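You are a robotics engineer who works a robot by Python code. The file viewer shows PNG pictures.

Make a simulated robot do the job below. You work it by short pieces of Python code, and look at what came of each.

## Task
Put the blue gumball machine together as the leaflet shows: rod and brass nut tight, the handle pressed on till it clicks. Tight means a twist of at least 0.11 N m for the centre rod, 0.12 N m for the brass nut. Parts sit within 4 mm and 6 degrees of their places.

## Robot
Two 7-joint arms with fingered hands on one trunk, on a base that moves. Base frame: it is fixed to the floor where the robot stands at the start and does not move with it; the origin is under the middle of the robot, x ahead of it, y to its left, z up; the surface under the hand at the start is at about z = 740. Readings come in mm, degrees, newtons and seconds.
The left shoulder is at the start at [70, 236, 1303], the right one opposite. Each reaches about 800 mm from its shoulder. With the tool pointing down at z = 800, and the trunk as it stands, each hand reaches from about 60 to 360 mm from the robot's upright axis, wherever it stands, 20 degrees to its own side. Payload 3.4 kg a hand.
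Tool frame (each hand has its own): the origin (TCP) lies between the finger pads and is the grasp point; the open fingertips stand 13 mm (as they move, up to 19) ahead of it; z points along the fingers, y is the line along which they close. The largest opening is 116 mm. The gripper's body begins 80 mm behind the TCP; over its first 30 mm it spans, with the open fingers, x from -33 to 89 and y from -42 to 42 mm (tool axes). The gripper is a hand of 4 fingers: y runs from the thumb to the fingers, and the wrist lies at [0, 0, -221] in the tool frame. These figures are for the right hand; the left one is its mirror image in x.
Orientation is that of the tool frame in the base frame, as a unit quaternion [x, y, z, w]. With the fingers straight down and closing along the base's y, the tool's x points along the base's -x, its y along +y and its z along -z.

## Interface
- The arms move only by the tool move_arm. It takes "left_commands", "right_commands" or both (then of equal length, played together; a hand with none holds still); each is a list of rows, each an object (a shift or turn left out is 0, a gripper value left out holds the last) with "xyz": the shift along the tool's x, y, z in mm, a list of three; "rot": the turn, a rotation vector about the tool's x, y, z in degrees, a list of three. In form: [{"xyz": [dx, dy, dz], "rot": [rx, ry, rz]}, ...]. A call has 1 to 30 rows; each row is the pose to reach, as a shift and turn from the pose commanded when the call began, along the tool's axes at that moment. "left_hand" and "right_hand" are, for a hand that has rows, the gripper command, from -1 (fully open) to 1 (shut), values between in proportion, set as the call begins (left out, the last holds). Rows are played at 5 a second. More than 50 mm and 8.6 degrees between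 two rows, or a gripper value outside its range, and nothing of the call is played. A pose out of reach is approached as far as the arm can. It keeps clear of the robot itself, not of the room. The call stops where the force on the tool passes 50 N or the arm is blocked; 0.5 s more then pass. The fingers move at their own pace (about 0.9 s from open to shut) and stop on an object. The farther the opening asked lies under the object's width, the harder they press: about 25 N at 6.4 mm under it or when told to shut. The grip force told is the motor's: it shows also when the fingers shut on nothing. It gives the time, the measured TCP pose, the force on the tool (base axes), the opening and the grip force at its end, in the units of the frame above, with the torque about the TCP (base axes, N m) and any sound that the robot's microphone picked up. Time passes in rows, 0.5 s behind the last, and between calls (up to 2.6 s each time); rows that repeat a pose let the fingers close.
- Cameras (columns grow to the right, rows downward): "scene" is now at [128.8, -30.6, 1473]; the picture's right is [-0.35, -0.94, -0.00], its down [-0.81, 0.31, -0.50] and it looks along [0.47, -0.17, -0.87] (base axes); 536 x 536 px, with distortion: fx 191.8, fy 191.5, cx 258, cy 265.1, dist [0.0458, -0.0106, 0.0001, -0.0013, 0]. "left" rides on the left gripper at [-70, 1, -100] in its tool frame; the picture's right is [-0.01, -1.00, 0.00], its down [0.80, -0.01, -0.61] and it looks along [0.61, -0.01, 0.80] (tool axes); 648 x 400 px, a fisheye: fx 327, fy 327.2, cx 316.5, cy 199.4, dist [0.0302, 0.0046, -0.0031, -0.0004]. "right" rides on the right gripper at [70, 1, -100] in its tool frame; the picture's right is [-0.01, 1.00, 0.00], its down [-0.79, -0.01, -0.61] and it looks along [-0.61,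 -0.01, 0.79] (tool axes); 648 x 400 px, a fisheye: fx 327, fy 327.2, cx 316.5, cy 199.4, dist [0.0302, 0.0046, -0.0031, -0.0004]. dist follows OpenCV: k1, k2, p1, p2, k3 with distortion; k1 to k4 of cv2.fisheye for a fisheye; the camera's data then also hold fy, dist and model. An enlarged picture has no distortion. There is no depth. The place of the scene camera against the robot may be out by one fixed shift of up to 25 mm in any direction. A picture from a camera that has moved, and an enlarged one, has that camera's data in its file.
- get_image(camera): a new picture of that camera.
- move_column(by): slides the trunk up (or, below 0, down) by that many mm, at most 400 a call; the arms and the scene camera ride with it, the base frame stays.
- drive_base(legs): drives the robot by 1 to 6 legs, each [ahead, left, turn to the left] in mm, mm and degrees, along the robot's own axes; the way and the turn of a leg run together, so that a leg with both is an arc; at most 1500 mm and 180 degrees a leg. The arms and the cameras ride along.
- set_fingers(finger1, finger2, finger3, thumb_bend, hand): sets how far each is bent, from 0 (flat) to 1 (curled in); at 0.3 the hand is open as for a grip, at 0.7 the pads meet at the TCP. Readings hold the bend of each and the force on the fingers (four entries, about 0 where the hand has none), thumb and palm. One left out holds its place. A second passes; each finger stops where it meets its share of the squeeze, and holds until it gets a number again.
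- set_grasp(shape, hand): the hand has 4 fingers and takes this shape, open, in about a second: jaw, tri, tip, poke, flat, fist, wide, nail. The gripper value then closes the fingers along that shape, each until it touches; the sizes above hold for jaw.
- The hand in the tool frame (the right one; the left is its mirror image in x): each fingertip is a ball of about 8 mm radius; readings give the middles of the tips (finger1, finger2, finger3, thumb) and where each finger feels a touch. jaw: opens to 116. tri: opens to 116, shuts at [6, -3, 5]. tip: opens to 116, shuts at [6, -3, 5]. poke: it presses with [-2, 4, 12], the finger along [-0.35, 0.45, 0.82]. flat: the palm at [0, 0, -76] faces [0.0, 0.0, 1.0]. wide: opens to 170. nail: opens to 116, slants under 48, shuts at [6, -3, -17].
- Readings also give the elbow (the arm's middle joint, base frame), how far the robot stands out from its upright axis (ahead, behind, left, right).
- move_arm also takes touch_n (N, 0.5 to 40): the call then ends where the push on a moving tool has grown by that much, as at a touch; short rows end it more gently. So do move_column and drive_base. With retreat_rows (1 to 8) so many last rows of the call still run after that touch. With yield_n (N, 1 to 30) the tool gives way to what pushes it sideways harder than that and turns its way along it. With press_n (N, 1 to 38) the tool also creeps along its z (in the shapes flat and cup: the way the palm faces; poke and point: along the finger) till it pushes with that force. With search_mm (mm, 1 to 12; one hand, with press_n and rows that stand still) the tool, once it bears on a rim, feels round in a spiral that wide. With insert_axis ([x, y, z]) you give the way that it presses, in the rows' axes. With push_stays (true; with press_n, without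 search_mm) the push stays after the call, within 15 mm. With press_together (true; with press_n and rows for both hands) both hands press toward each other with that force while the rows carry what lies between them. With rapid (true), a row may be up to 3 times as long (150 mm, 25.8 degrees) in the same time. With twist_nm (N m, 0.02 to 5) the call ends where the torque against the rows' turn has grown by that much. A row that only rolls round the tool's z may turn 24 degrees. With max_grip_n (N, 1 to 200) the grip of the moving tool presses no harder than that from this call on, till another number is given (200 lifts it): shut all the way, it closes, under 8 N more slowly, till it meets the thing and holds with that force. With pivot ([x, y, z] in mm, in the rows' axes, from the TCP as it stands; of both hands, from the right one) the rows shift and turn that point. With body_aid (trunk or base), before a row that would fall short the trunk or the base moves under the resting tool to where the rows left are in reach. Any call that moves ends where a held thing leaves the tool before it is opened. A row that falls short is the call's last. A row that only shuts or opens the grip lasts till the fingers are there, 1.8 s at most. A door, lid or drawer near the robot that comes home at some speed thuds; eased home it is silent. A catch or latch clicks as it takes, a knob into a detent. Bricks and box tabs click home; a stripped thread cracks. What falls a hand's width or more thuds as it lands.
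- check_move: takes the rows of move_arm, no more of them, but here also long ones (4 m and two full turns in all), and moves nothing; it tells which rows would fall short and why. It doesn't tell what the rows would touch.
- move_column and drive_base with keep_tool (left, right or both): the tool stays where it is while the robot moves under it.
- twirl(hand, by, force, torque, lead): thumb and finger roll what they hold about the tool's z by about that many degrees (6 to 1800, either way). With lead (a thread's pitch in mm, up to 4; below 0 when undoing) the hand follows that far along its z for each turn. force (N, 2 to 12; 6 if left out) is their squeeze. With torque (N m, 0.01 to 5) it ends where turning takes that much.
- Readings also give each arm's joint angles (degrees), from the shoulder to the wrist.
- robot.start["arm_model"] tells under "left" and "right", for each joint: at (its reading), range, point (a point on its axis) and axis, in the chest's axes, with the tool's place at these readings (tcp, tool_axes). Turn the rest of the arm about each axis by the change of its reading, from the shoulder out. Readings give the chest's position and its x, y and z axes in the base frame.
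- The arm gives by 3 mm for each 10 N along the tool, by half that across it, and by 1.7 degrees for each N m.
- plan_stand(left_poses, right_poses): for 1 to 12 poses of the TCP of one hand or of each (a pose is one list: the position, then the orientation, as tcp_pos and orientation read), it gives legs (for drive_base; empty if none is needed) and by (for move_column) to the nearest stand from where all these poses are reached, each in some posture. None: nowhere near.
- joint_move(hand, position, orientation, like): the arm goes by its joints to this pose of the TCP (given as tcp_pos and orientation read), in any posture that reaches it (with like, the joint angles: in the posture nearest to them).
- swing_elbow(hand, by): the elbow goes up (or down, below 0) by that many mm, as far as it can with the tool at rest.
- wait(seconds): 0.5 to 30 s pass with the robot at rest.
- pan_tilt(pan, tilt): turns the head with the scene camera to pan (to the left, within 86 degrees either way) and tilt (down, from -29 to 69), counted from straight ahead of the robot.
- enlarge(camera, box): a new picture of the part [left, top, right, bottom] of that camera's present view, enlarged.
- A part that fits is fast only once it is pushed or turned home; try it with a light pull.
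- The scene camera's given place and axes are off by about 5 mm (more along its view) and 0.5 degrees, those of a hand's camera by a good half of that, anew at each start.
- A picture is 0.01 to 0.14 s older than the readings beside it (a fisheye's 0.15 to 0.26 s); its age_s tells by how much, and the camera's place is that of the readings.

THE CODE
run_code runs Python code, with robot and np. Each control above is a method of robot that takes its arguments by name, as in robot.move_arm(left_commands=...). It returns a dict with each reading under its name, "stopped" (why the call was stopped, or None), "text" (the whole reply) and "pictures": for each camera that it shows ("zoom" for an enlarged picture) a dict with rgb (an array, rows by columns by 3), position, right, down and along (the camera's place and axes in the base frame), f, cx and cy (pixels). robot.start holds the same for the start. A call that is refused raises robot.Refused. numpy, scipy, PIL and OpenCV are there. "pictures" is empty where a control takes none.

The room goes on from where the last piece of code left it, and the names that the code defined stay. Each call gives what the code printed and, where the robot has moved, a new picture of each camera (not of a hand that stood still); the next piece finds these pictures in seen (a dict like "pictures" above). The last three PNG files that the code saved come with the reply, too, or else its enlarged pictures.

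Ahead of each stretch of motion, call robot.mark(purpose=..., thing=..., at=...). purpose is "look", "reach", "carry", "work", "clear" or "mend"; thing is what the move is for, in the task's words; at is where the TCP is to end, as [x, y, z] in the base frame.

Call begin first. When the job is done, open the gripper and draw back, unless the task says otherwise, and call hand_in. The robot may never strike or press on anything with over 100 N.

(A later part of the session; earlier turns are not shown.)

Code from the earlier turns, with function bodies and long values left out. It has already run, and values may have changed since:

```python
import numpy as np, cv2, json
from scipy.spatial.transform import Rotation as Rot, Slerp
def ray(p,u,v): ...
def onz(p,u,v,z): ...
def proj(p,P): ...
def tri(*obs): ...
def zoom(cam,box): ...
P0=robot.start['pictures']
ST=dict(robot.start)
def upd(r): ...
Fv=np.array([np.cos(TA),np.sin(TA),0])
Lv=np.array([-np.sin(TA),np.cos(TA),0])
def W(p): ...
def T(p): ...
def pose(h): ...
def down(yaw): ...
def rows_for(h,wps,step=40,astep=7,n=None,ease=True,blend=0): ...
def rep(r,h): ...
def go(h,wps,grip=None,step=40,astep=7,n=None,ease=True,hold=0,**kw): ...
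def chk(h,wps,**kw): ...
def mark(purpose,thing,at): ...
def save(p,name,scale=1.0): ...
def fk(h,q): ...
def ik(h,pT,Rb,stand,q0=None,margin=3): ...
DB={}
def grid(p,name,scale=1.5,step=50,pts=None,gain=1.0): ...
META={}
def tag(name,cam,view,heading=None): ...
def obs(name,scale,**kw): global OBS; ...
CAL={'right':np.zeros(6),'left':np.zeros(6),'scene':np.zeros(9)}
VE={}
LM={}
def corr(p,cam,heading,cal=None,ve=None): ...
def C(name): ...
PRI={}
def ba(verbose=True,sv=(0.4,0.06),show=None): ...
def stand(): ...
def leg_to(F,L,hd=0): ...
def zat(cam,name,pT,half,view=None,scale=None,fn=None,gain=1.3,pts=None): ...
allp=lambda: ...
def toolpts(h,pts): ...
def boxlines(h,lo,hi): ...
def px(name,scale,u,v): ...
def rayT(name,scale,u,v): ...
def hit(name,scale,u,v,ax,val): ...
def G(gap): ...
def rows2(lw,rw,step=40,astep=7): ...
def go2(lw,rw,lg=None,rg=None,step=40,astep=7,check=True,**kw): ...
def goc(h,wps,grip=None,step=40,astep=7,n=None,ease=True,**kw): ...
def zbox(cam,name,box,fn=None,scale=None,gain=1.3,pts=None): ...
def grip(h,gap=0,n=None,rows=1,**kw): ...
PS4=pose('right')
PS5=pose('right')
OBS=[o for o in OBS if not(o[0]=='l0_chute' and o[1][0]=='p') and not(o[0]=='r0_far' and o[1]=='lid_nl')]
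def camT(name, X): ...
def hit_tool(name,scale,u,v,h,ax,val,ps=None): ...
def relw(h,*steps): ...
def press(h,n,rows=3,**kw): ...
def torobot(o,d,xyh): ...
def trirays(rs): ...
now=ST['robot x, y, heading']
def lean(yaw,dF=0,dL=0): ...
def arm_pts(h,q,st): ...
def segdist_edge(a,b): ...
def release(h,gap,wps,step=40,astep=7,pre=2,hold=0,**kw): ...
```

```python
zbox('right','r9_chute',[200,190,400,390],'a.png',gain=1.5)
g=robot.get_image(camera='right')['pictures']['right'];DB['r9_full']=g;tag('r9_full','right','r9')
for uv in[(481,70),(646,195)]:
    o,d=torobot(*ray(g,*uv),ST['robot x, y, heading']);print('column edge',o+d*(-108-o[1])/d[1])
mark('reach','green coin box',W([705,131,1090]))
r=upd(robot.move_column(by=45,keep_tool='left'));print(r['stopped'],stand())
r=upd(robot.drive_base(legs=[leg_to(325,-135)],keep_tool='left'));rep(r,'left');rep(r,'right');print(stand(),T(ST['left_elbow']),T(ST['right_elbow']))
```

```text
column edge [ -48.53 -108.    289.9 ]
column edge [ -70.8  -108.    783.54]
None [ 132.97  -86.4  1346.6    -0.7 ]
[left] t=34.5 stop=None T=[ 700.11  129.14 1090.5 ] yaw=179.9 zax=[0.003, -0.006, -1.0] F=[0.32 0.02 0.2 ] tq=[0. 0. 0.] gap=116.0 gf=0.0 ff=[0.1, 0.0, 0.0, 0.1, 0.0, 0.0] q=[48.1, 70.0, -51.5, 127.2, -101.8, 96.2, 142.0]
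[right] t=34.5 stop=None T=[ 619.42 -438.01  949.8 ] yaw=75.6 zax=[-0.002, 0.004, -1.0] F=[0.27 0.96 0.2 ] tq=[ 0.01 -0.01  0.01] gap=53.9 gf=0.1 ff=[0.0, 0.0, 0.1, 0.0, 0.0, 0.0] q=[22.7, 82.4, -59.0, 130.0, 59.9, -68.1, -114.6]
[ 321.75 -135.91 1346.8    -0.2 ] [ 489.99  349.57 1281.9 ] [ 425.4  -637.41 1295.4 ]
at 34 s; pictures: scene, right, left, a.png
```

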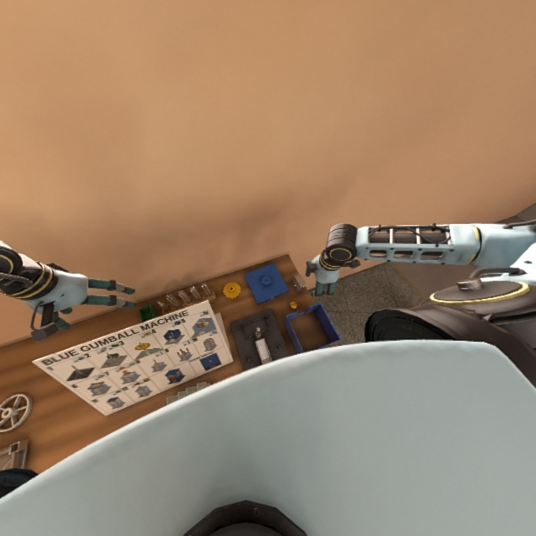

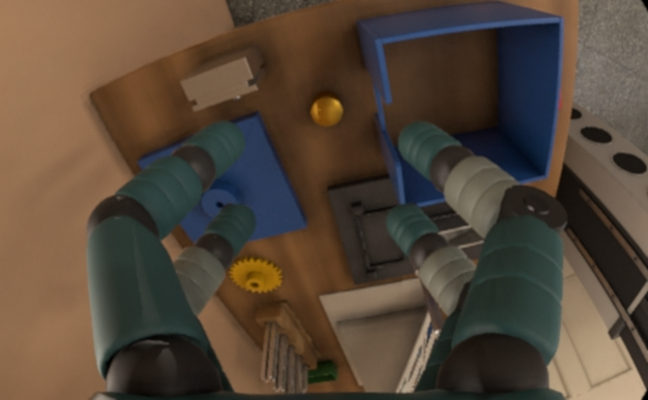

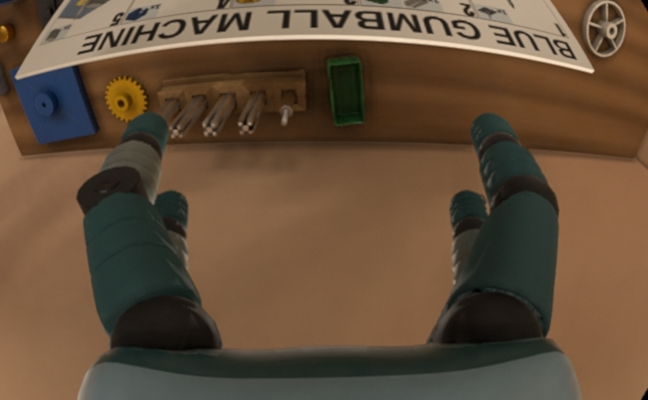

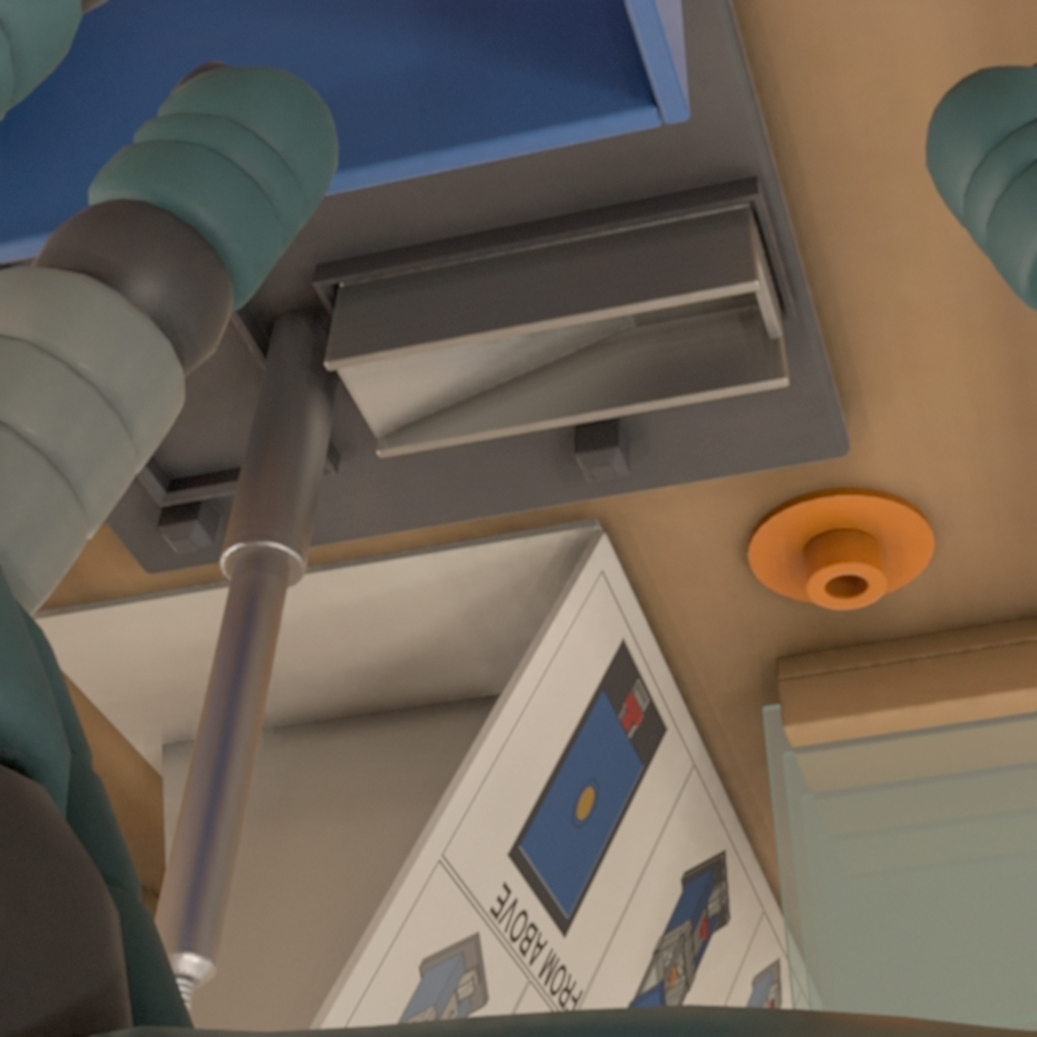

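```python
zat('scene','s10_posts',[780,10,800],48,fn='a.png',gain=1.4)
zat('scene','s10_base',[640,-230,790],45,fn='b.png',gain=1.4,pts=allp())
zbox('right','r10_far',[215,240,375,400],'c.png',gain=1.5,pts=allp())
zbox('right','r10_mech',[170,20,360,210])
zbox('right','r10_base',[300,160,440,300])
zbox('left','l10_posts',[145,20,315,190]);zbox('left','l10_box',[265,35,385,155]);zbox('left','l10_gear',[0,0,170,170])
zat('scene','s10_right',[620,-400,790],45);
```

```text
at 34 s; pictures: a.png, b.png, c.png
```

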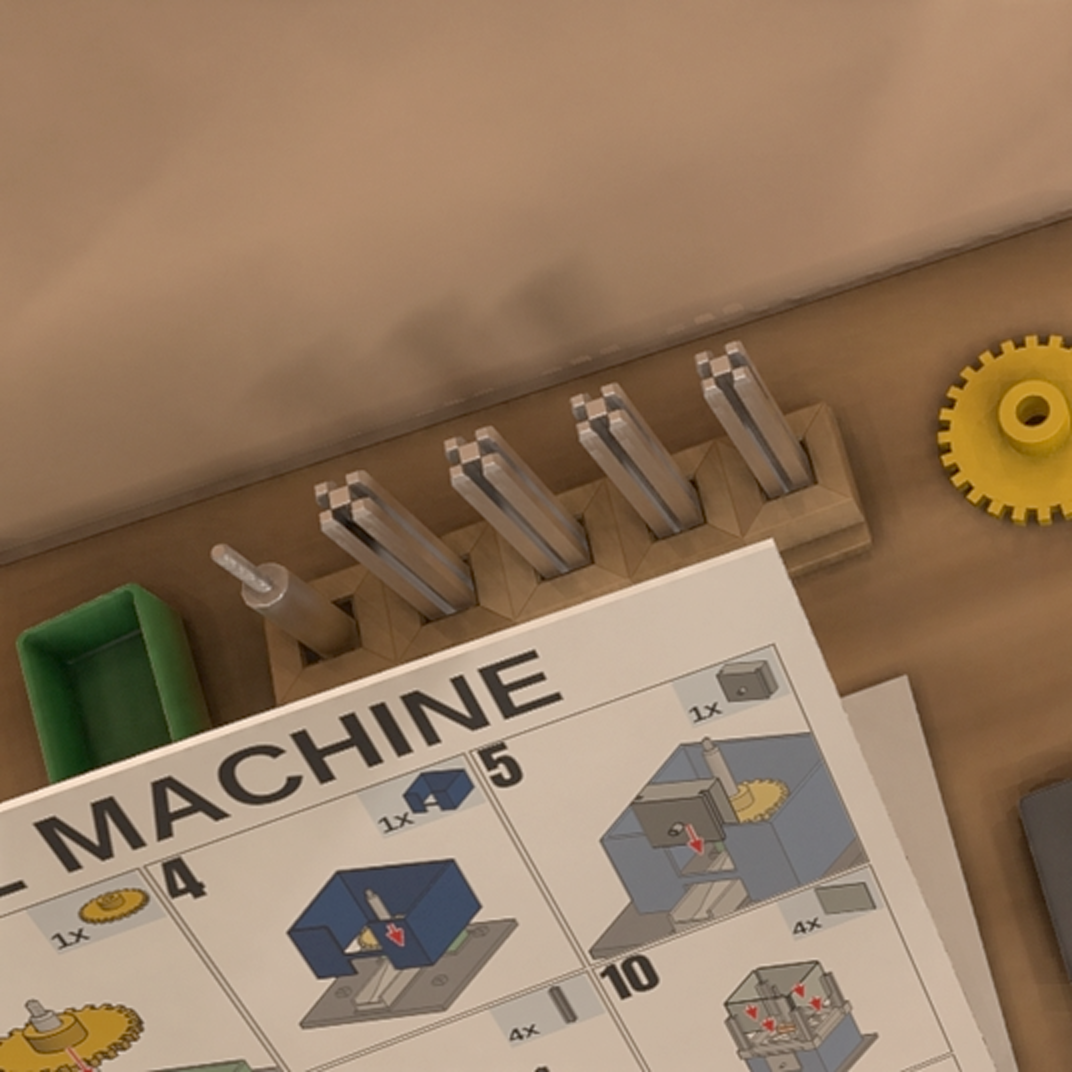

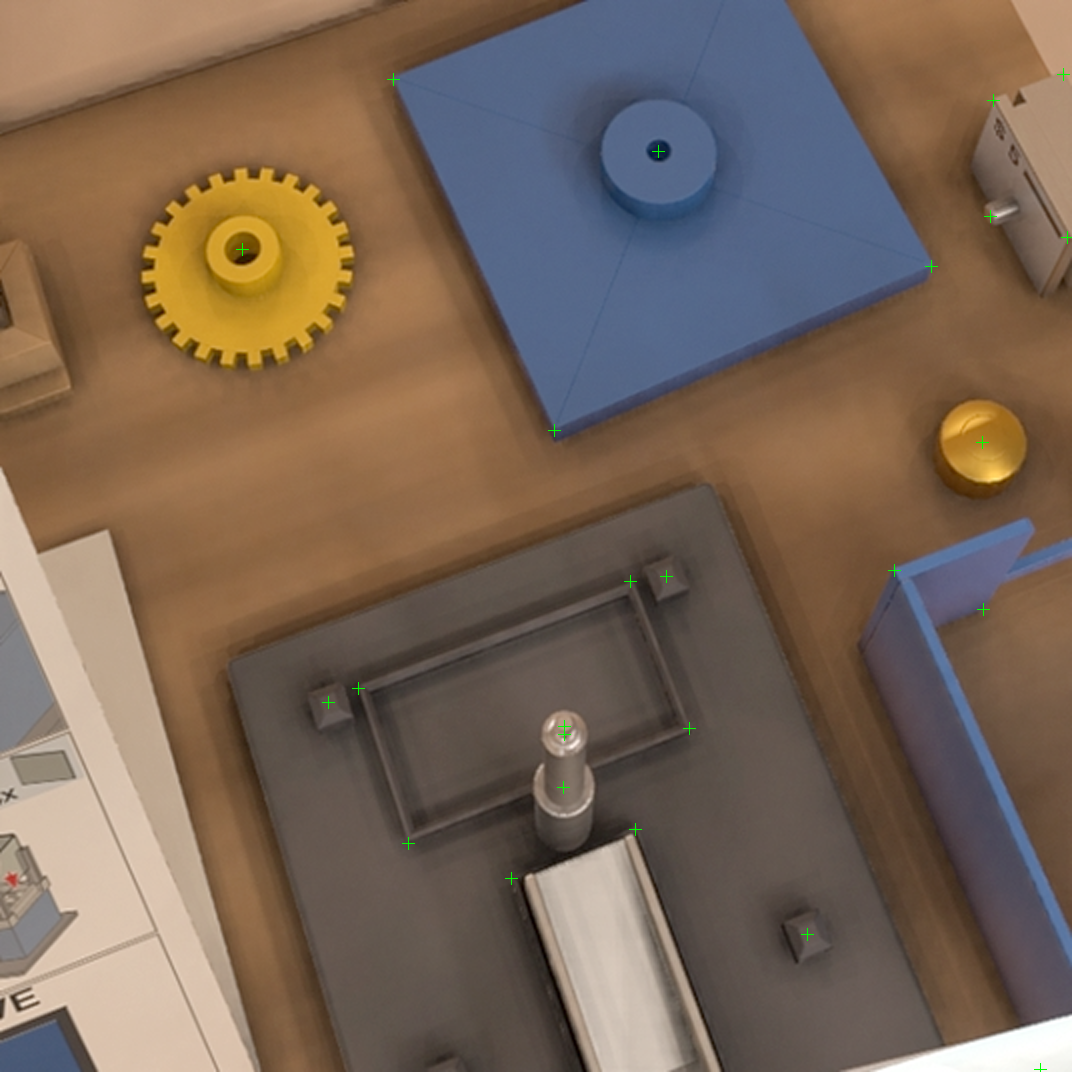

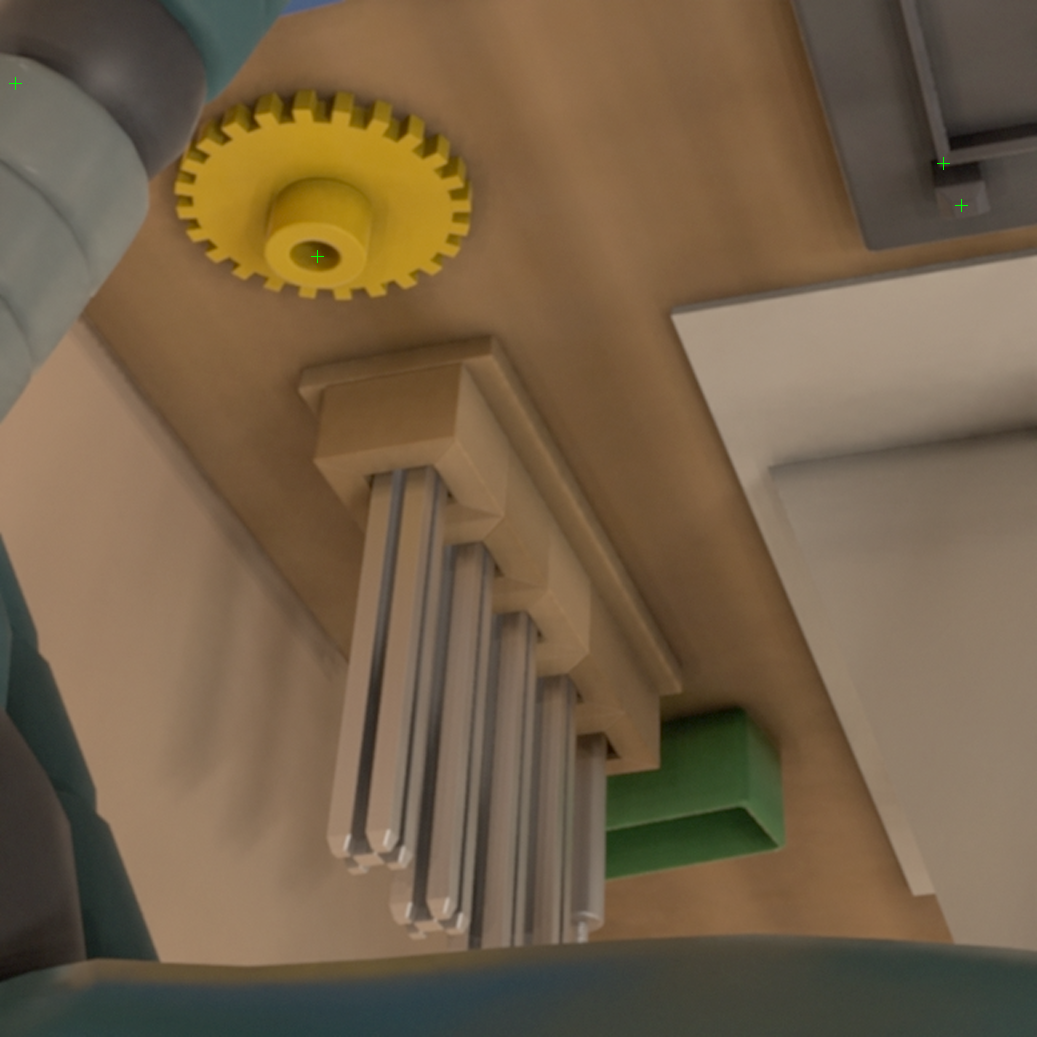

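```python
grid(C('l10_posts'),'a.png',1.6,gain=1.5);grid(C('l10_gear'),'b.png',1.6,gain=1.5,pts=allp());grid(C('r10_mech'),'c.png',1.6,gain=1.4,pts=allp())
```

```text
at 34 s; pictures: a.png, b.png, c.png
```

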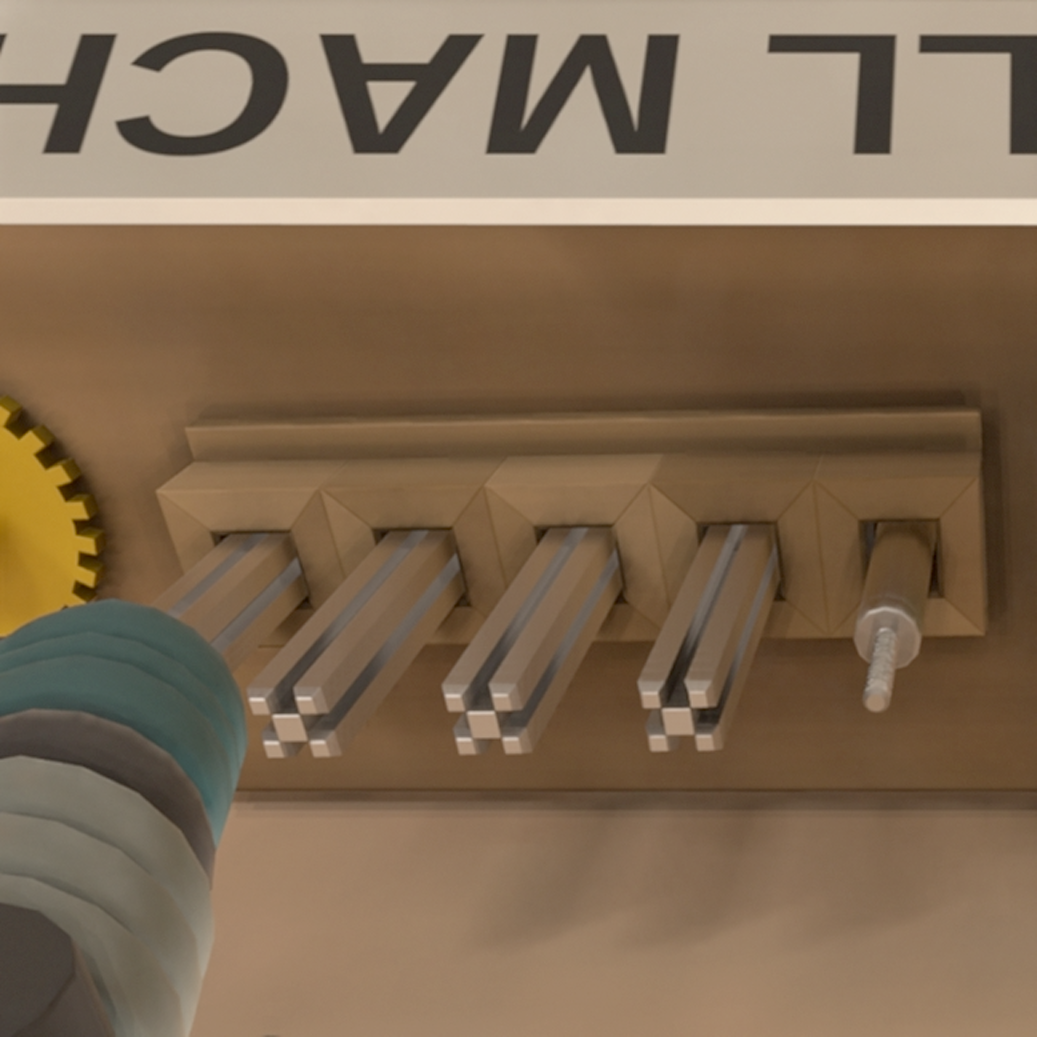

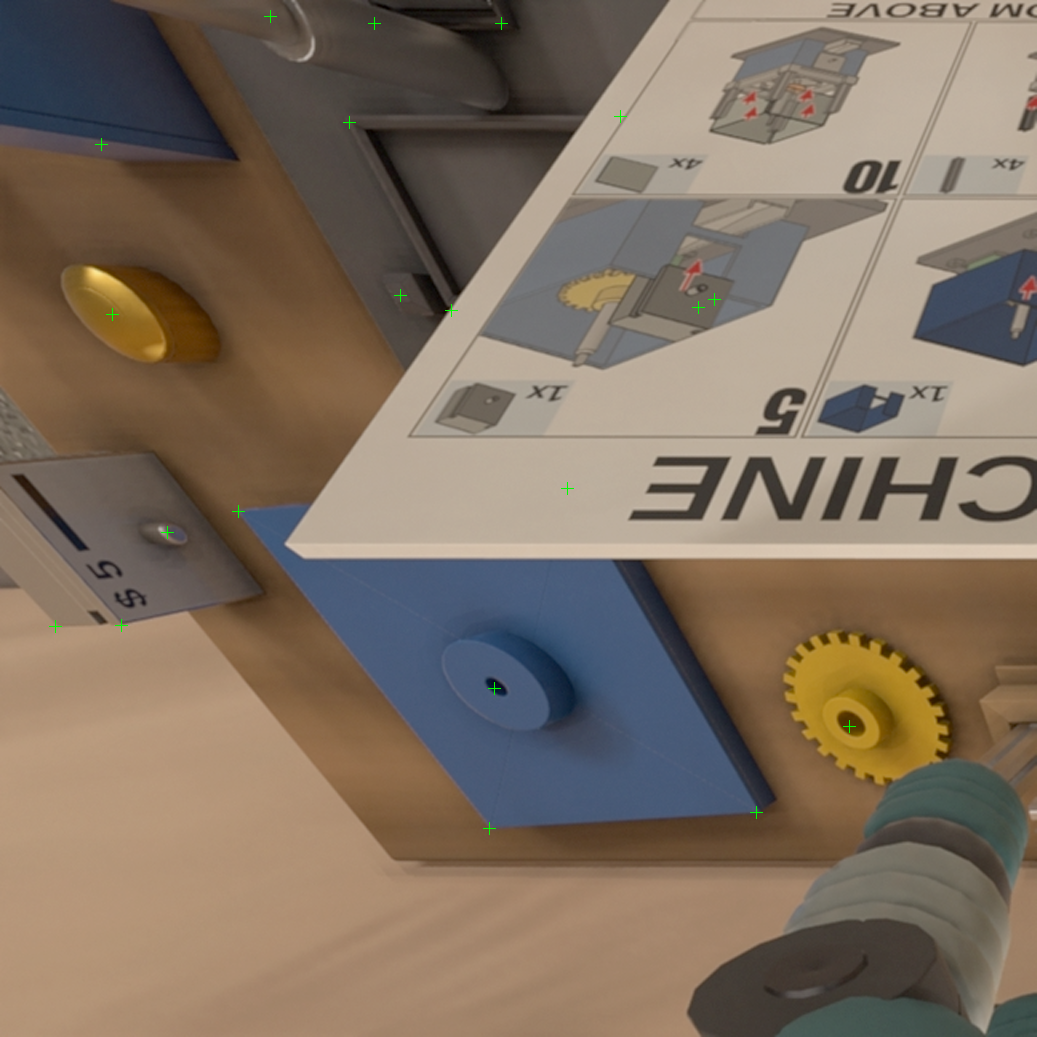

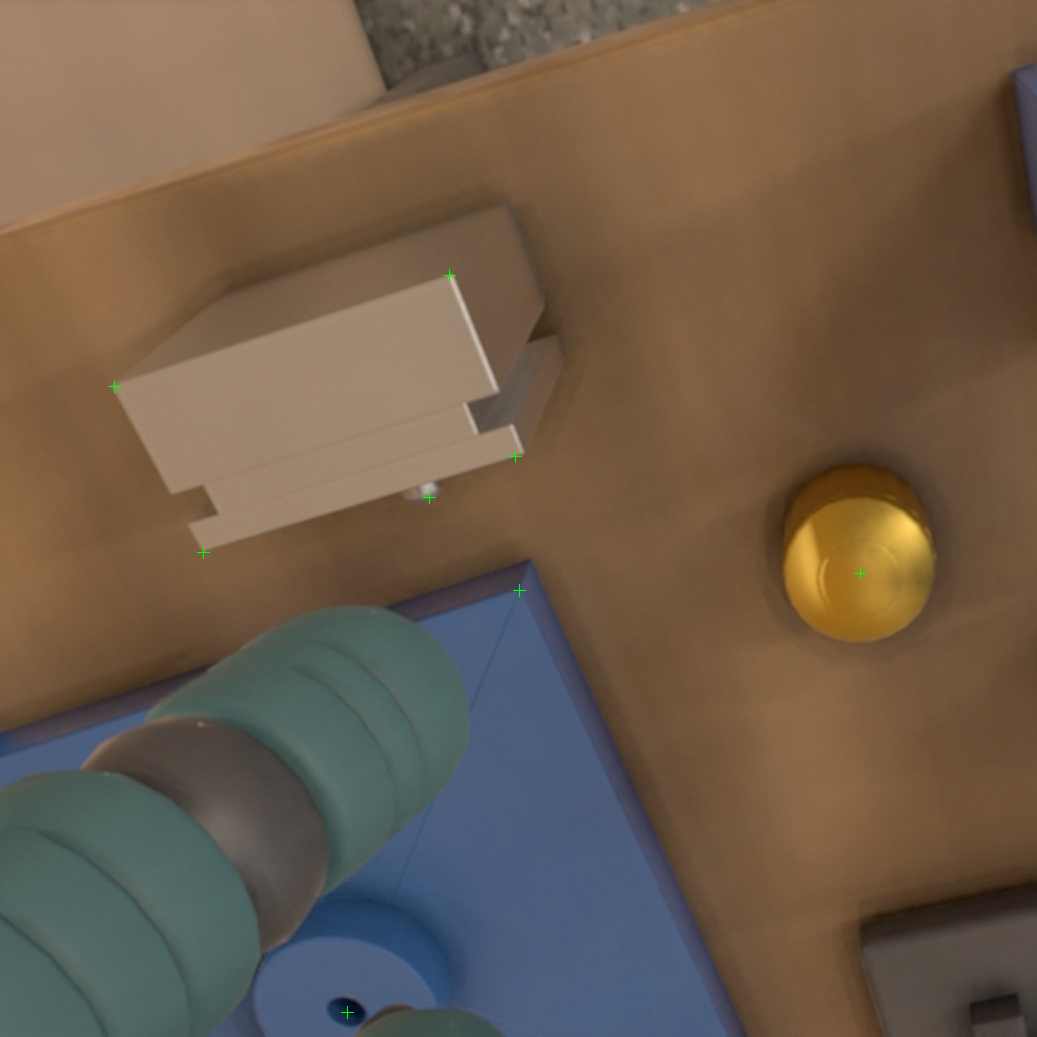

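```python
obs('s10_posts',2,P1=(721,364),P2=(596,406),P3=(469,451),P4=(341,494),rod_tip=(219,552),rod_sh=(265,583),g_fl=(17,637),g_fr=(136,582),gear_top=(1032,410),leaf_tr=(772,540))
obs('l10_posts',1.6,P2=(288,728),P3=(483,725),P4=(678,722),rod_tip=(876,700),rod_sh=(888,637))
obs('l2_posts',1.6,P2=(273,722),P3=(469,718),P4=(664,715),rod_tip=(864,695),rod_sh=(877,632))
obs('r10_far',1.6,P1=(370,860),P2=(428,926),gear_top=(316,255),g_nr=(745,806),g_nl=(785,846),B_fl=(945,165),p_fl=(962,207))
obs('l2_box',1.6,g_nr=(517,292),g_nl=(793,255),g_fl=(819,778),g_fr=(573,811))
obs('l10_gear',1.6,gear_top=(851,723),lid_hole=(496,686),lid_fr=(490,827),lid_fl=(758,811),lid_nr=(239,511),m_fl=(122,622),nut_top=(114,313),leaf_tr=(304,558))
obs('l2_gear',1.6,leaf_tr=(279,541))
obs('s10_base',2,gear_top=(243,248),lid_hole=(659,150),lid_fl=(393,79),lid_nl=(556,430),lid_nr=(932,266),nut_top=(982,441),B_fl=(359,687),B_fr=(631,582),B_nr=(689,730),B_nl=(409,843),p_fl=(328,703),p_fr=(666,576),p_nr=(807,934),tip=(564,728),ring1=(564,789),h_fl_top=(894,570))
obs('r10_mech',1.6,m_fr=(114,386),m_nr=(451,274),m_nl=(524,453),m_fl=(203,550),lid_nr=(521,589),lid_hole=(346,1011),nut_top=(859,569))
obs('r0_far',1,P1=(405,466),P2=(486,479))
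ba(sv=(0.6,0.15),show=['P','rod','g','leaf','m_','nut','tip','ring','B_'])
```

```text
rms 0.65 {'right': array([-1.39, -2.42,  1.87,  0.11,  0.32, -0.25]), 'left': array([-1.76,  2.25, -1.41, -0.06,  0.03,  0.39]), 'scene': array([ 0.36, -0.16, -2.11, -0.4 , -0.11, -0.21, -5.65, -2.38, 12.69])}
out [('l0_chute', 'c_fr', array([2.13, 2.58])), ('r1_chute', 'A_nr', array([0.19, 2.81])), ('r3_base', 'p_nr', array([4.16, 0.2 ])), ('r3_base', 'p_fr', array([4.92, 0.7 ])), ('r6_far', 'p_fr', array([-0.62, -2.65])), ('s0_base', 'B_fr', array([-2.84, -0.64]))]
  B_nl [ 568.6 -162.   760.9]
  B_nr [ 570.3 -259.3  758.6]
  B_fl [ 619.9 -162.3  760.4]
  B_fr [ 621.  -258.6  759.8]
  tip [ 556.7 -210.2  912. ]
  ring1 [ 557.3 -210.4  820.3]
  ring2 [ 557.4 -210.5  897.5]
  gear_top [ 781.3 -171.2  762.3]
  m_fl [ 726.3 -437.9  797.6]
  m_fr [ 726.7 -465.8  798. ]
  m_nr [ 669.5 -467.4  797.3]
  m_nl [ 668.8 -439.2  797.2]
  nut_top [ 623.1 -390.9  759.2]
  P1 [786.9 -77.6 868.4]
  P2 [786.8 -35.1 868. ]
  P3 [786.4   6.8 867. ]
  P4 [786.4  48.6 865.6]
  rod_tip [785.1  91.1 857.5]
  rod_sh [785.2  91.2 822.2]
  g_fl [825.2 197.9 766.2]
  g_fr [828.6 153.  772.7]
  leaf_tr [ 665.   -96.9 1003.3]
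  g_nr [739.6 141.1 775.2]
  g_nl [734.7 184.7 772.3]
at 34 s; pictures: none, as the robot has not moved
```

```python
def fore(h='left'):
    st=stand();a=arm_pts(h,ST[h+'_joint angles'],st)
    print('   elbow',T(ST[h+'_elbow']),'wrist',a[2],'forearm axis to leaflet edge',segdist_edge(a[1],a[2]).round())
Rg=lean(188.1,7)
mark('reach','green coin box',W([779.2,189.5,769]))
r=goc('left',[(W([775,180,1050]),lean(186,4)),(W([783,189.5,970]),Rg),(W([781,189.7,835]),Rg)],grip=G(16),hold=1);fore()
print(ST['left_fingertips'])
gpts=lambda z=772:[[[*LM[k][:2],z] for k in('g_nr','g_nl','g_fl','g_fr','g_nr')]]
zbox('left','l11_box',[200,0,440,240],'a.png',gain=1.5,pts=gpts())
```

```text
[left] t=36.9 stop=None T=[780.61 189.72 834.2 ] yaw=-172.0 zax=[-0.118, 0.0, -0.993] F=[ 0.27 -0.97  0.  ] tq=[ 0.03  0.   -0.01] gap=16.2 gf=0.0 ff=[0.0, 0.0, 0.1, 0.0, 0.0, 0.1] q=[39.2, 42.6, -62.9, 66.9, -117.0, 73.5, 119.0]
    left joints allow a turn about the tool's z of: [290.0, -60.0]
   elbow [ 541.89  266.01 1185.3 ] wrist [ 803.22  189.17 1055.38] forearm axis to leaflet edge 112.0
[[-18.3, 14.4, 4.7], [19.1, 16.5, 4.3], [19.5, -16.2, 4.8], [-19.0, -15.5, 5.6]]
at 37 s; pictures: scene, left, a.png
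```

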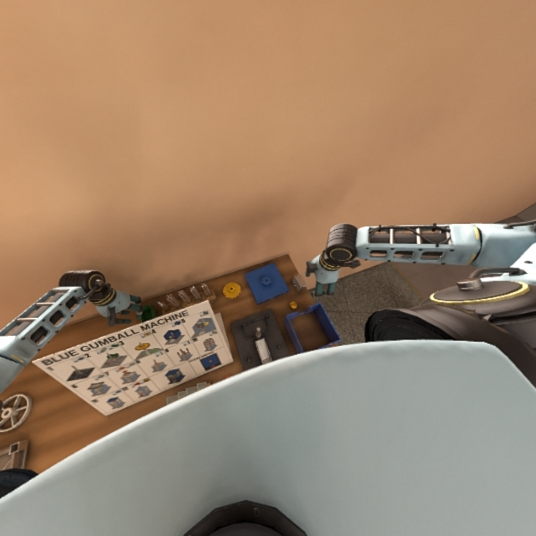

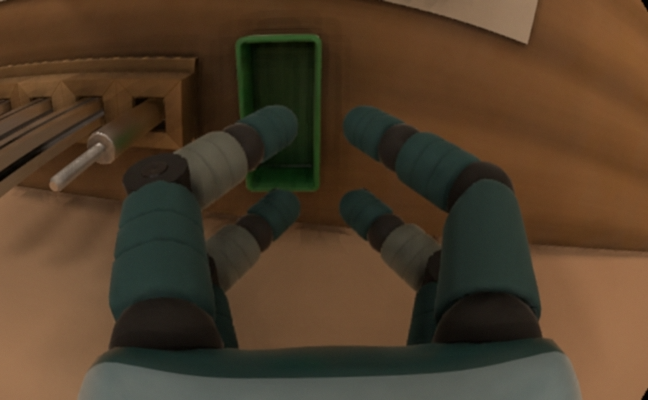

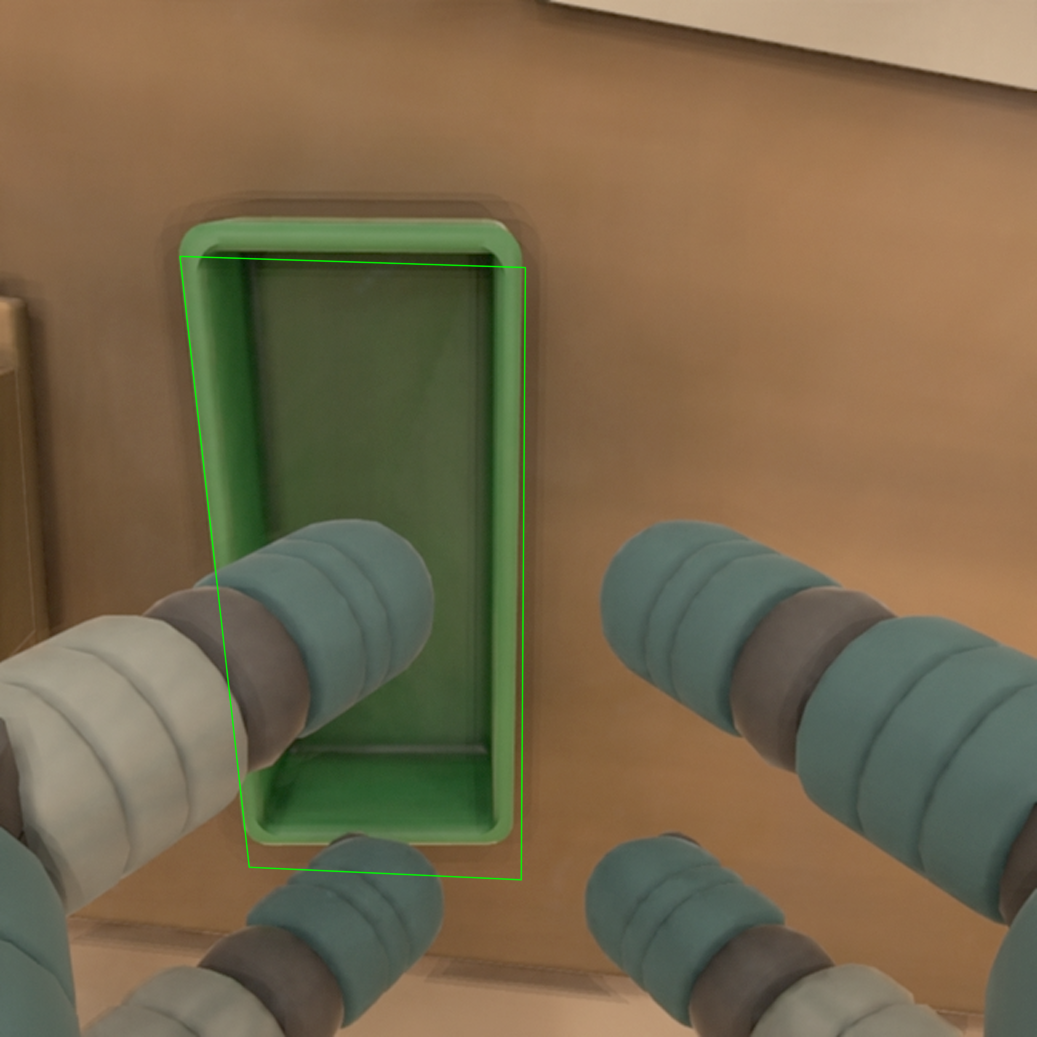

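```python
zbox('left','l11_rod',[20,50,210,240],'a.png',gain=1.5,pts=allp())
obs('l11_box',1.6,g_nr=(177,220),g_nl=(523,219),g_fl=(512,843),g_fr=(250,843))
print([hit_tool('l11_box',1.6,*uv,'left',2,5) for uv in[(433,600),(601,600),(442,905),(587,905)]])
```

```text
[array([-21.16,   9.41,   5.  ]), array([-21.17,  -6.64,   5.  ]), array([16.23,  9.56,  5.  ]), array([16.25, -7.05,  5.  ])]
at 37 s; pictures: a.png
```

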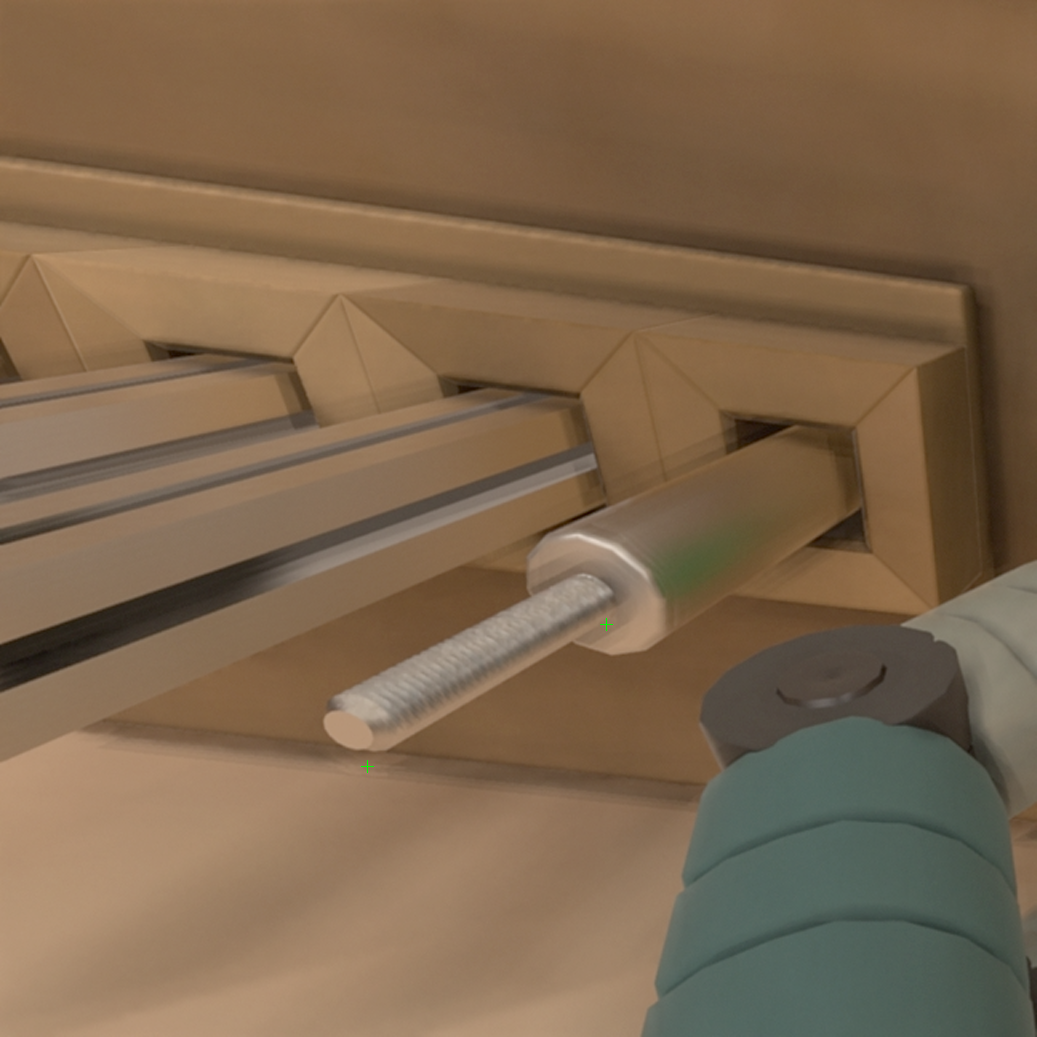

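```python
NOM={'right':None,'left':None}
def nominal(h):   # the camera's stated pose in the tool frame
    g=robot.get_image(camera=h)['pictures'][h];p,R=pose(h)
    return R.inv().apply(g['position']-p),R.inv().as_matrix()@np.stack([g['right'],g['down'],g['along']],1)
for h in NOM: NOM[h]=nominal(h);print(NOM[h])
TOBS=[]
def tobs(name,scale,pts):
    for X,uv in pts: TOBS.append((name,np.array(X,float),*px('',scale,*uv)))
def toolcam(name,cal=None):
    cam=META[name][0];q=dict(DB[name]);p,M=NOM[cam];q.update(position=p,right=M[:,0],down=M[:,1],along=M[:,2]);return corr(q,cam,0,cal)
def ht(name,scale,u,v,ax,val):
    o,d=ray(toolcam(name),*px('',scale,u,v));return o+d*(val-o[ax])/d[ax]
tobs('l11_box',1.6,[((-19,8,5),(433,600)),((-19,-8,5),(601,600)),((19,8,5),(442,905)),((19,-8,5),(587,905))])
tobs('r2_chute',1.6,[((19,-29,5),(152,265)),((19,29,5),(897,262)),((-19,-29,5),(213,615)),((-19,29,5),(831,617))])
def ba(verbose=True,sv=(0.6,0.15),show=None):
    cnt={}
    for o in OBS: cnt.setdefault(o[1],set()).add(META[o[0]][1])
    lms=[k for k,v in cnt.items() if len(v)>=2 or k in PRI]
    ob=[o for o in OBS if o[1] in lms];views=sorted({META[o[0]][1] for o in ob});pics=sorted({o[0] for o in ob})
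    X0=[]
    for k in lms:
        if k in LM: X0.append(W(LM[k]))
        elif len(cnt[k])>=2: X0.append(tri(*[(C(o[0]),o[2],o[3]) for o in ob if o[1]==k])[0])
        else: X0.append(W(PRI[k][0]))
    x0=np.r_[CAL['right'],CAL['left'],CAL['scene'],np.concatenate([VE.get(v,np.zeros(6)) for v in views]),np.ravel(X0)]
    sg=np.r_[[2,2,2,.25,.25,.25]*2,[3.5,3.5,5,.4,.4,.4,12,12,12],([sv[0]]*3+[sv[1]]*3)*len(views)]
    nv=len(sg);li={k:i for i,k in enumerate(lms)}
    byp={n:[o for o in ob if o[0]==n] for n in pics}
    base={}
    for n in pics:
        p=DB[n];M=np.stack([p['right'],p['down'],p['along']],1).astype(float);U,_,Vt=np.linalg.svd(M)
        base[n]=(np.array(p['position'],float),U@Vt,Rot.from_euler('z',META[n][2],degrees=True).as_matrix(),np.array([li[o[1]] for o in byp[n]]),np.array([o[2:] for o in byp[n]]),21+6*views.index(META[n][1]))
    sl={'right':slice(0,6),'left':slice(6,12),'scene':slice(12,21)}
    def f(x,det=False):
        X=x[nv:].reshape(-1,3);res=[x[:nv]/sg];d=[]
        for n in pics:
            cam=META[n][0];c=x[sl[cam]];p0,M,H,idx,uv,i=base[n];p=DB[n]
            pos=p0+M@c[:3]+x[i:i+3]+(H@c[6:9] if cam=='scene' else 0)
            Xc=(X[idx]-pos)@(M@cv2.Rodrigues(np.radians(c[3:6]+x[i+3:i+6]))[0])
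            e=Xc[:,:2]/Xc[:,2:]*p['f']+[p['cx'],p['cy']]-uv
            s=np.sqrt(1.0+(0.2*p['f']/np.linalg.norm(Xc,axis=1))**2)
            res.append((e/s[:,None]).ravel())
            if det: d+=[(n,o[1],ee) for o,ee,ss in zip(byp[n],e,s) if np.linalg.norm(ee)/ss>2.2]
        for k,(v,s) in PRI.items():
            if k in li: res.append((T(X[li[k]])-v)/np.array(s))
        for n,Xt,u,v in TOBS:
            o,dd=ray(toolcam(n,x[sl[META[n][0]]]),u,v);P=o+dd*(Xt[2]-o[2])/dd[2];res.append((P-Xt)[:2]/[1.2,0.4])
        return d if det else np.concatenate(res)
    from scipy.sparse import lil_matrix
    m=len(f(x0));J=lil_matrix((m,len(x0)),dtype=int);k=nv
    for i in range(nv): J[i,i]=1
    for n in pics:
        p0,M,H,idx,uv,i=base[n]
        for j in idx:
            J[k:k+2,sl[META[n][0]]]=1;J[k:k+2,i:i+6]=1;J[k:k+2,nv+3*j:nv+3*j+3]=1;k+=2
    for kk in PRI:
        if kk in li: J[k:k+3,nv+3*li[kk]:nv+3*li[kk]+3]=1;k+=3
    for t in TOBS: J[k:k+2,sl[META[t[0]][0]]]=1;k+=2
    from scipy.optimize._numdiff import approx_derivative,group_columns
    grp=group_columns(J);x=x0.copy()
    for it in range(8):
        r=f(x);Jm=approx_derivative(f,x,method='2-point',abs_step=1e-4,sparsity=(J,grp)).toarray()
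        w=(1+(r/2)**2)**-.25;w[:nv]=1
        dx=np.linalg.lstsq(Jm*w[:,None],-r*w,rcond=None)[0];x+=dx
        if np.abs(dx).max()<0.02: break
    CAL.update(right=x[:6],left=x[6:12],scene=x[12:21])
    for i,v in enumerate(views): VE[v]=x[21+6*i:27+6*i]
    for k in lms: LM[k]=T(x[nv:].reshape(-1,3)[li[k]])
    if verbose:
        print('rms',np.sqrt(np.mean(f(x)**2)).round(2),CAL)
        print('out',f(x,True))
        for k in lms:
            if show is None or any(k.startswith(a) for a in show): print(' ',k,LM[k].round(1))
obs('l11_rod',1.6,rod_tip=(348,729),rod_sh=(597,591))
ba(show=['P','rod','g','tip','ring','B_']);print(VE['l11'],VE['l10'],VE['l2'])
print([ht('l11_box',1.6,*uv,2,5) for uv in[(433,600),(601,600),(442,905),(587,905)]])
```

```text
(array([ 69.09,  -1.17, -98.25]), array([[-0.01, -0.79, -0.61],
       [ 1.  , -0.01, -0.01],
       [ 0.  , -0.61,  0.79]]))
(array([-70.42,   1.85, -98.82]), array([[-0.01,  0.8 ,  0.61],
       [-1.  , -0.01, -0.01],
       [-0.  , -0.61,  0.8 ]]))
rms 0.67 {'right': array([-0.93, -2.12,  1.27,  0.14,  0.38, -0.25]), 'left': array([-0.32,  4.4 , -0.34,  0.1 , -0.08,  0.36]), 'scene': array([ 0.31, -0.34, -2.39, -0.52, -0.1 , -0.24, -4.47, -2.11, 13.89])}
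out [('l0_chute', 'c_fr', array([2.19, 2.51])), ('r1_chute', 'A_nr', array([0.16, 3.  ])), ('r3_base', 'p_nr', array([3.86, 0.33])), ('r3_base', 'p_fr', array([4.7, 0.7])), ('r6_far', 'p_fr', array([-0.76, -2.91])), ('s0_base', 'B_fr', array([-2.86, -0.71]))]
  B_nl [ 568.1 -161.5  761.7]
  B_nr [ 569.9 -258.7  759.5]
  B_fl [ 619.4 -161.7  761.3]
  B_fr [ 620.7 -258.   760.5]
  tip [ 556.7 -209.6  912.5]
  ring1 [ 557.1 -209.9  820.9]
  ring2 [ 557.4 -209.9  898. ]
  gear_top [ 780.9 -170.4  762.8]
  P1 [786.5 -76.9 869.1]
  P2 [786.6 -34.  868.5]
  P3 [786.4   7.7 867.1]
  P4 [786.3  49.6 865.9]
  rod_tip [784.8  92.  858.2]
  rod_sh [784.8  92.  822.6]
  g_fl [822.1 196.9 772.2]
  g_fr [828.2 153.9 772.2]
  g_nr [739.2 142.2 775.7]
  g_nl [733.5 184.8 774. ]
[ 1.12 -0.65  0.23 -0.23 -0.05 -0.07] [-1.08 -0.04 -0.26  0.03  0.01  0.  ] [ 0.3   0.07  0.05  0.18 -0.04  0.08]
[array([-18.97,   8.19,   5.  ]), array([-18.99,  -7.9 ,   5.  ]), array([18.45,  8.36,  5.  ]), array([18.46, -8.28,  5.  ])]
at 37 s; pictures: none, as the robot has not moved
```

```python
for n in['r4_chute','r5_chute','r6_chute','r7_chute','r8_chute']: print(n,T(DB[n]['position']),T(DB[n]['along']).round(4).tolist())
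for n,(p,R) in[('r4_chute',PS4),('r5_chute',PS5)]: print(R.inv().apply(DB[n]['position']-p))
for h in('left','right'):
    p=np.array(robot.start[h+'_tcp_pos']);R=Rot.from_quat(robot.start[h+'_orientation']);g=P0[h]
    print(h,R.inv().apply(g['position']-p),(R.inv().as_matrix()@np.stack([g['right'],g['down'],g['along']],1)).round(4).tolist())
    print((NOM[h][1]).round(4).tolist())
print(T(DB['l2_box']['position']),T(DB['l3_box']['position']),T(DB['l10_box']['position']),T(DB['l11_box']['position']))
print(robot.start['text'][-600:])
```

```text
r4_chute [ 374.75 -127.59  863.8 ] [-0.0296, -0.6021, -0.7979]
r5_chute [ 417.82 -209.43  892.1 ] [0.6048, -0.0089, -0.7964]
r6_chute [ 417.95 -209.49  892.1 ] [0.6053, -0.0096, -0.7959]
r7_chute [ 413.12 -209.76  880.  ] [0.6102, -0.0053, -0.7922]
r8_chute [ 412.92 -208.98  876.5 ] [0.611, -0.0035, -0.7917]
[ 69.6   -0.23 -99.39]
[ 69.07  -0.83 -98.86]
left [-70.8    0.6  -98.94] [[-0.008, 0.7944, 0.6074], [-1.0, -0.007, -0.0041], [0.001, -0.6074, 0.7944]]
[[-0.0085, 0.796, 0.6052], [-0.9999, -0.006, -0.006], [-0.0011, -0.6052, 0.7959]]
right [ 71.1    0.94 -99.12] [[-0.0096, -0.7945, -0.6073], [1.0, -0.0082, -0.005], [-0.0008, -0.6073, 0.7946]]
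[[-0.0104, -0.7941, -0.6077], [1.0, -0.0081, -0.0066], [0.0003, -0.6078, 0.7942]]
[ 633.89  130.8  1189.4 ] [ 634.17  130.9  1189.2 ] [ 631.87  128.83 1190.  ] [723.25 177.98 940.5 ]
5.9
right_finger_force: 0.0
right_shape: jaw
right_bend: [0.3, 0.3, 0.3, 0.3]
right_finger forces: [0.0, 0.0, 0.1, 0.0, 0.0, 0.0]
right_fingertips: [[18.6, 66.5, 4.5], [-18.9, 66.7, 5.1], [-18.2, -65.8, 4.8], [19.3, -65.7, 4.6]]
right_joint angles: [-2.1, 125.9, -32.6, 143.7, 87.5, -41.5, -45.5]
right_elbow: [99.9, -468.6, 1452.8]
trunk travel left (down, up): [-810.0, 130.0]
robot x, y, heading: [0.7, 3.2, 0.1]
stands out: [503.0, 263.0, 300.0, 545.0]
chest position: [2.6, -2.0, 1304.0]
chest axes: [[1.0, 0.0, -0.0021], [0.0, 1.0, 0.0015], [0.0021, -0.0015, 1.0]]
head pan, tilt: [-20.6, 60.0]
at 37 s; pictures: none, as the robot has not moved
```

```python
NS={'left':[np.array([-70.8,.6,-98.94]),NOM['left'][0]],'right':[np.array(x) for x in([69.6,-.23,-99.39],[69.07,-.83,-98.86],[71.1,.94,-99.12],NOM['right'][0])]}
NR={h:[NOM[h][1]] for h in NOM}
def upd(r):
    for k,v in r.items():
        if k!='pictures': ST[k]=v
    for h in('left','right'):
        g=r.get('pictures',{}).get(h)
        if g is not None and h+'_tcp_pos' in r:
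            p,R=pose(h);NS[h].append(R.inv().apply(g['position']-p));NR[h].append(R.inv().as_matrix()@np.stack([g['right'],g['down'],g['along']],1))
            U,_,Vt=np.linalg.svd(np.mean(NR[h],0));NOM[h]=(np.mean(NS[h],0),U@Vt)
    return r
for h in NOM: NOM[h]=(np.mean(NS[h],0),NOM[h][1])
def camT(name,X):
    """tool-frame point -> table frame, through the fitted pose of that hand's camera"""
    a=toolcam(name);b=C(name)
    Ma=np.stack([a['right'],a['down'],a['along']],1);Mb=np.stack([b['right'],b['down'],b['along']],1)
    return T(b['position']+Mb@Ma.T@(np.array(X,float)-a['position']))
def camR(name):
    a=toolcam(name);b=C(name)
    return Rot.from_matrix(np.stack([b['right'],b['down'],b['along']],1)@np.stack([a['right'],a['down'],a['along']],1).T)
now=camT('l11_box',[0,0,0]);d=np.array([778.6,189.4,768])-now;print(now,d)
r=goc('left',relw('left',(d*[1,1,0.5],0),(d,0)),step=18);fore()
```

```text
[782.61 188.87 834.56] [ -4.01   0.53 -66.56]
[left] t=38.6 stop=None T=[778.51 191.8  769.4 ] yaw=-172.0 zax=[-0.118, 0.0, -0.993] F=[-0.06 -0.13  0.2 ] tq=[ 0.    0.   -0.04] gap=16.2 gf=0.1 ff=[0.0, 0.1, 0.0, 0.0, 0.0, 0.0] q=[38.3, 32.3, -64.2, 47.2, -117.5, 64.6, 110.9]
    left joints allow a turn about the tool's z of: [280.0, -60.0]
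   elbow [ 553.83  226.02 1159.3 ] wrist [801.46 190.99 990.29] forearm axis to leaflet edge 71.0
at 39 s; pictures: scene, left
```

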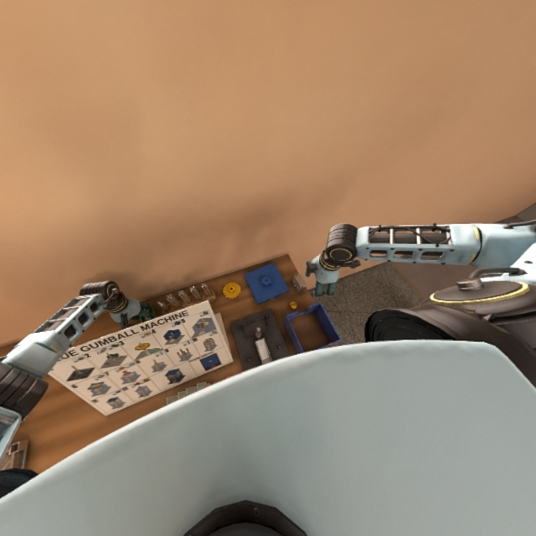

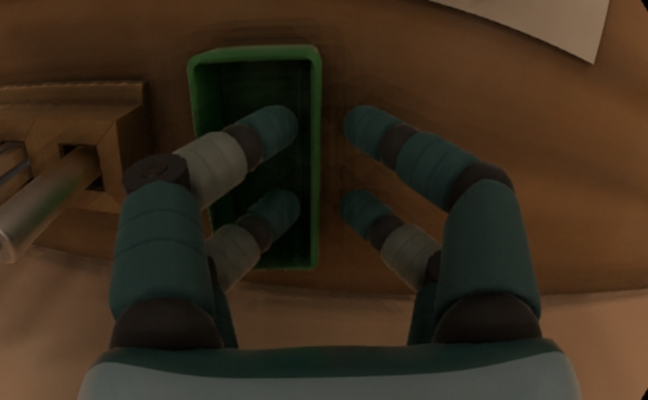

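```python
grip('left',0,n=15)
zbox('left','l12_box',[160,20,440,300],'a.png',gain=1.8);PS12=pose('left')
print(camT('l12_box',[0,0,0]))
```

```text
[left] t=39.9 stop=None T=[778.66 191.96 769.6 ] yaw=-171.9 zax=[-0.116, 0.002, -0.993] F=[ 0.    0.54 -0.5 ] tq=[ 0.02  0.01 -0.04] gap=0.1 gf=15.3 ff=[14.0, 13.6, 13.4, 0.1, 14.3, 0.0] q=[38.3, 32.3, -64.2, 47.3, -117.6, 64.6, 111.0]
    left joints allow a turn about the tool's z of: [280.0, -60.0]
   tips [[-19.4, 8.7, 4.3], [19.7, 7.1, 3.4], [18.8, -6.5, 4.0], [-18.8, -6.2, 3.9]]
[780.07 192.51 769.24]
at 40 s; pictures: scene, left, a.png
```

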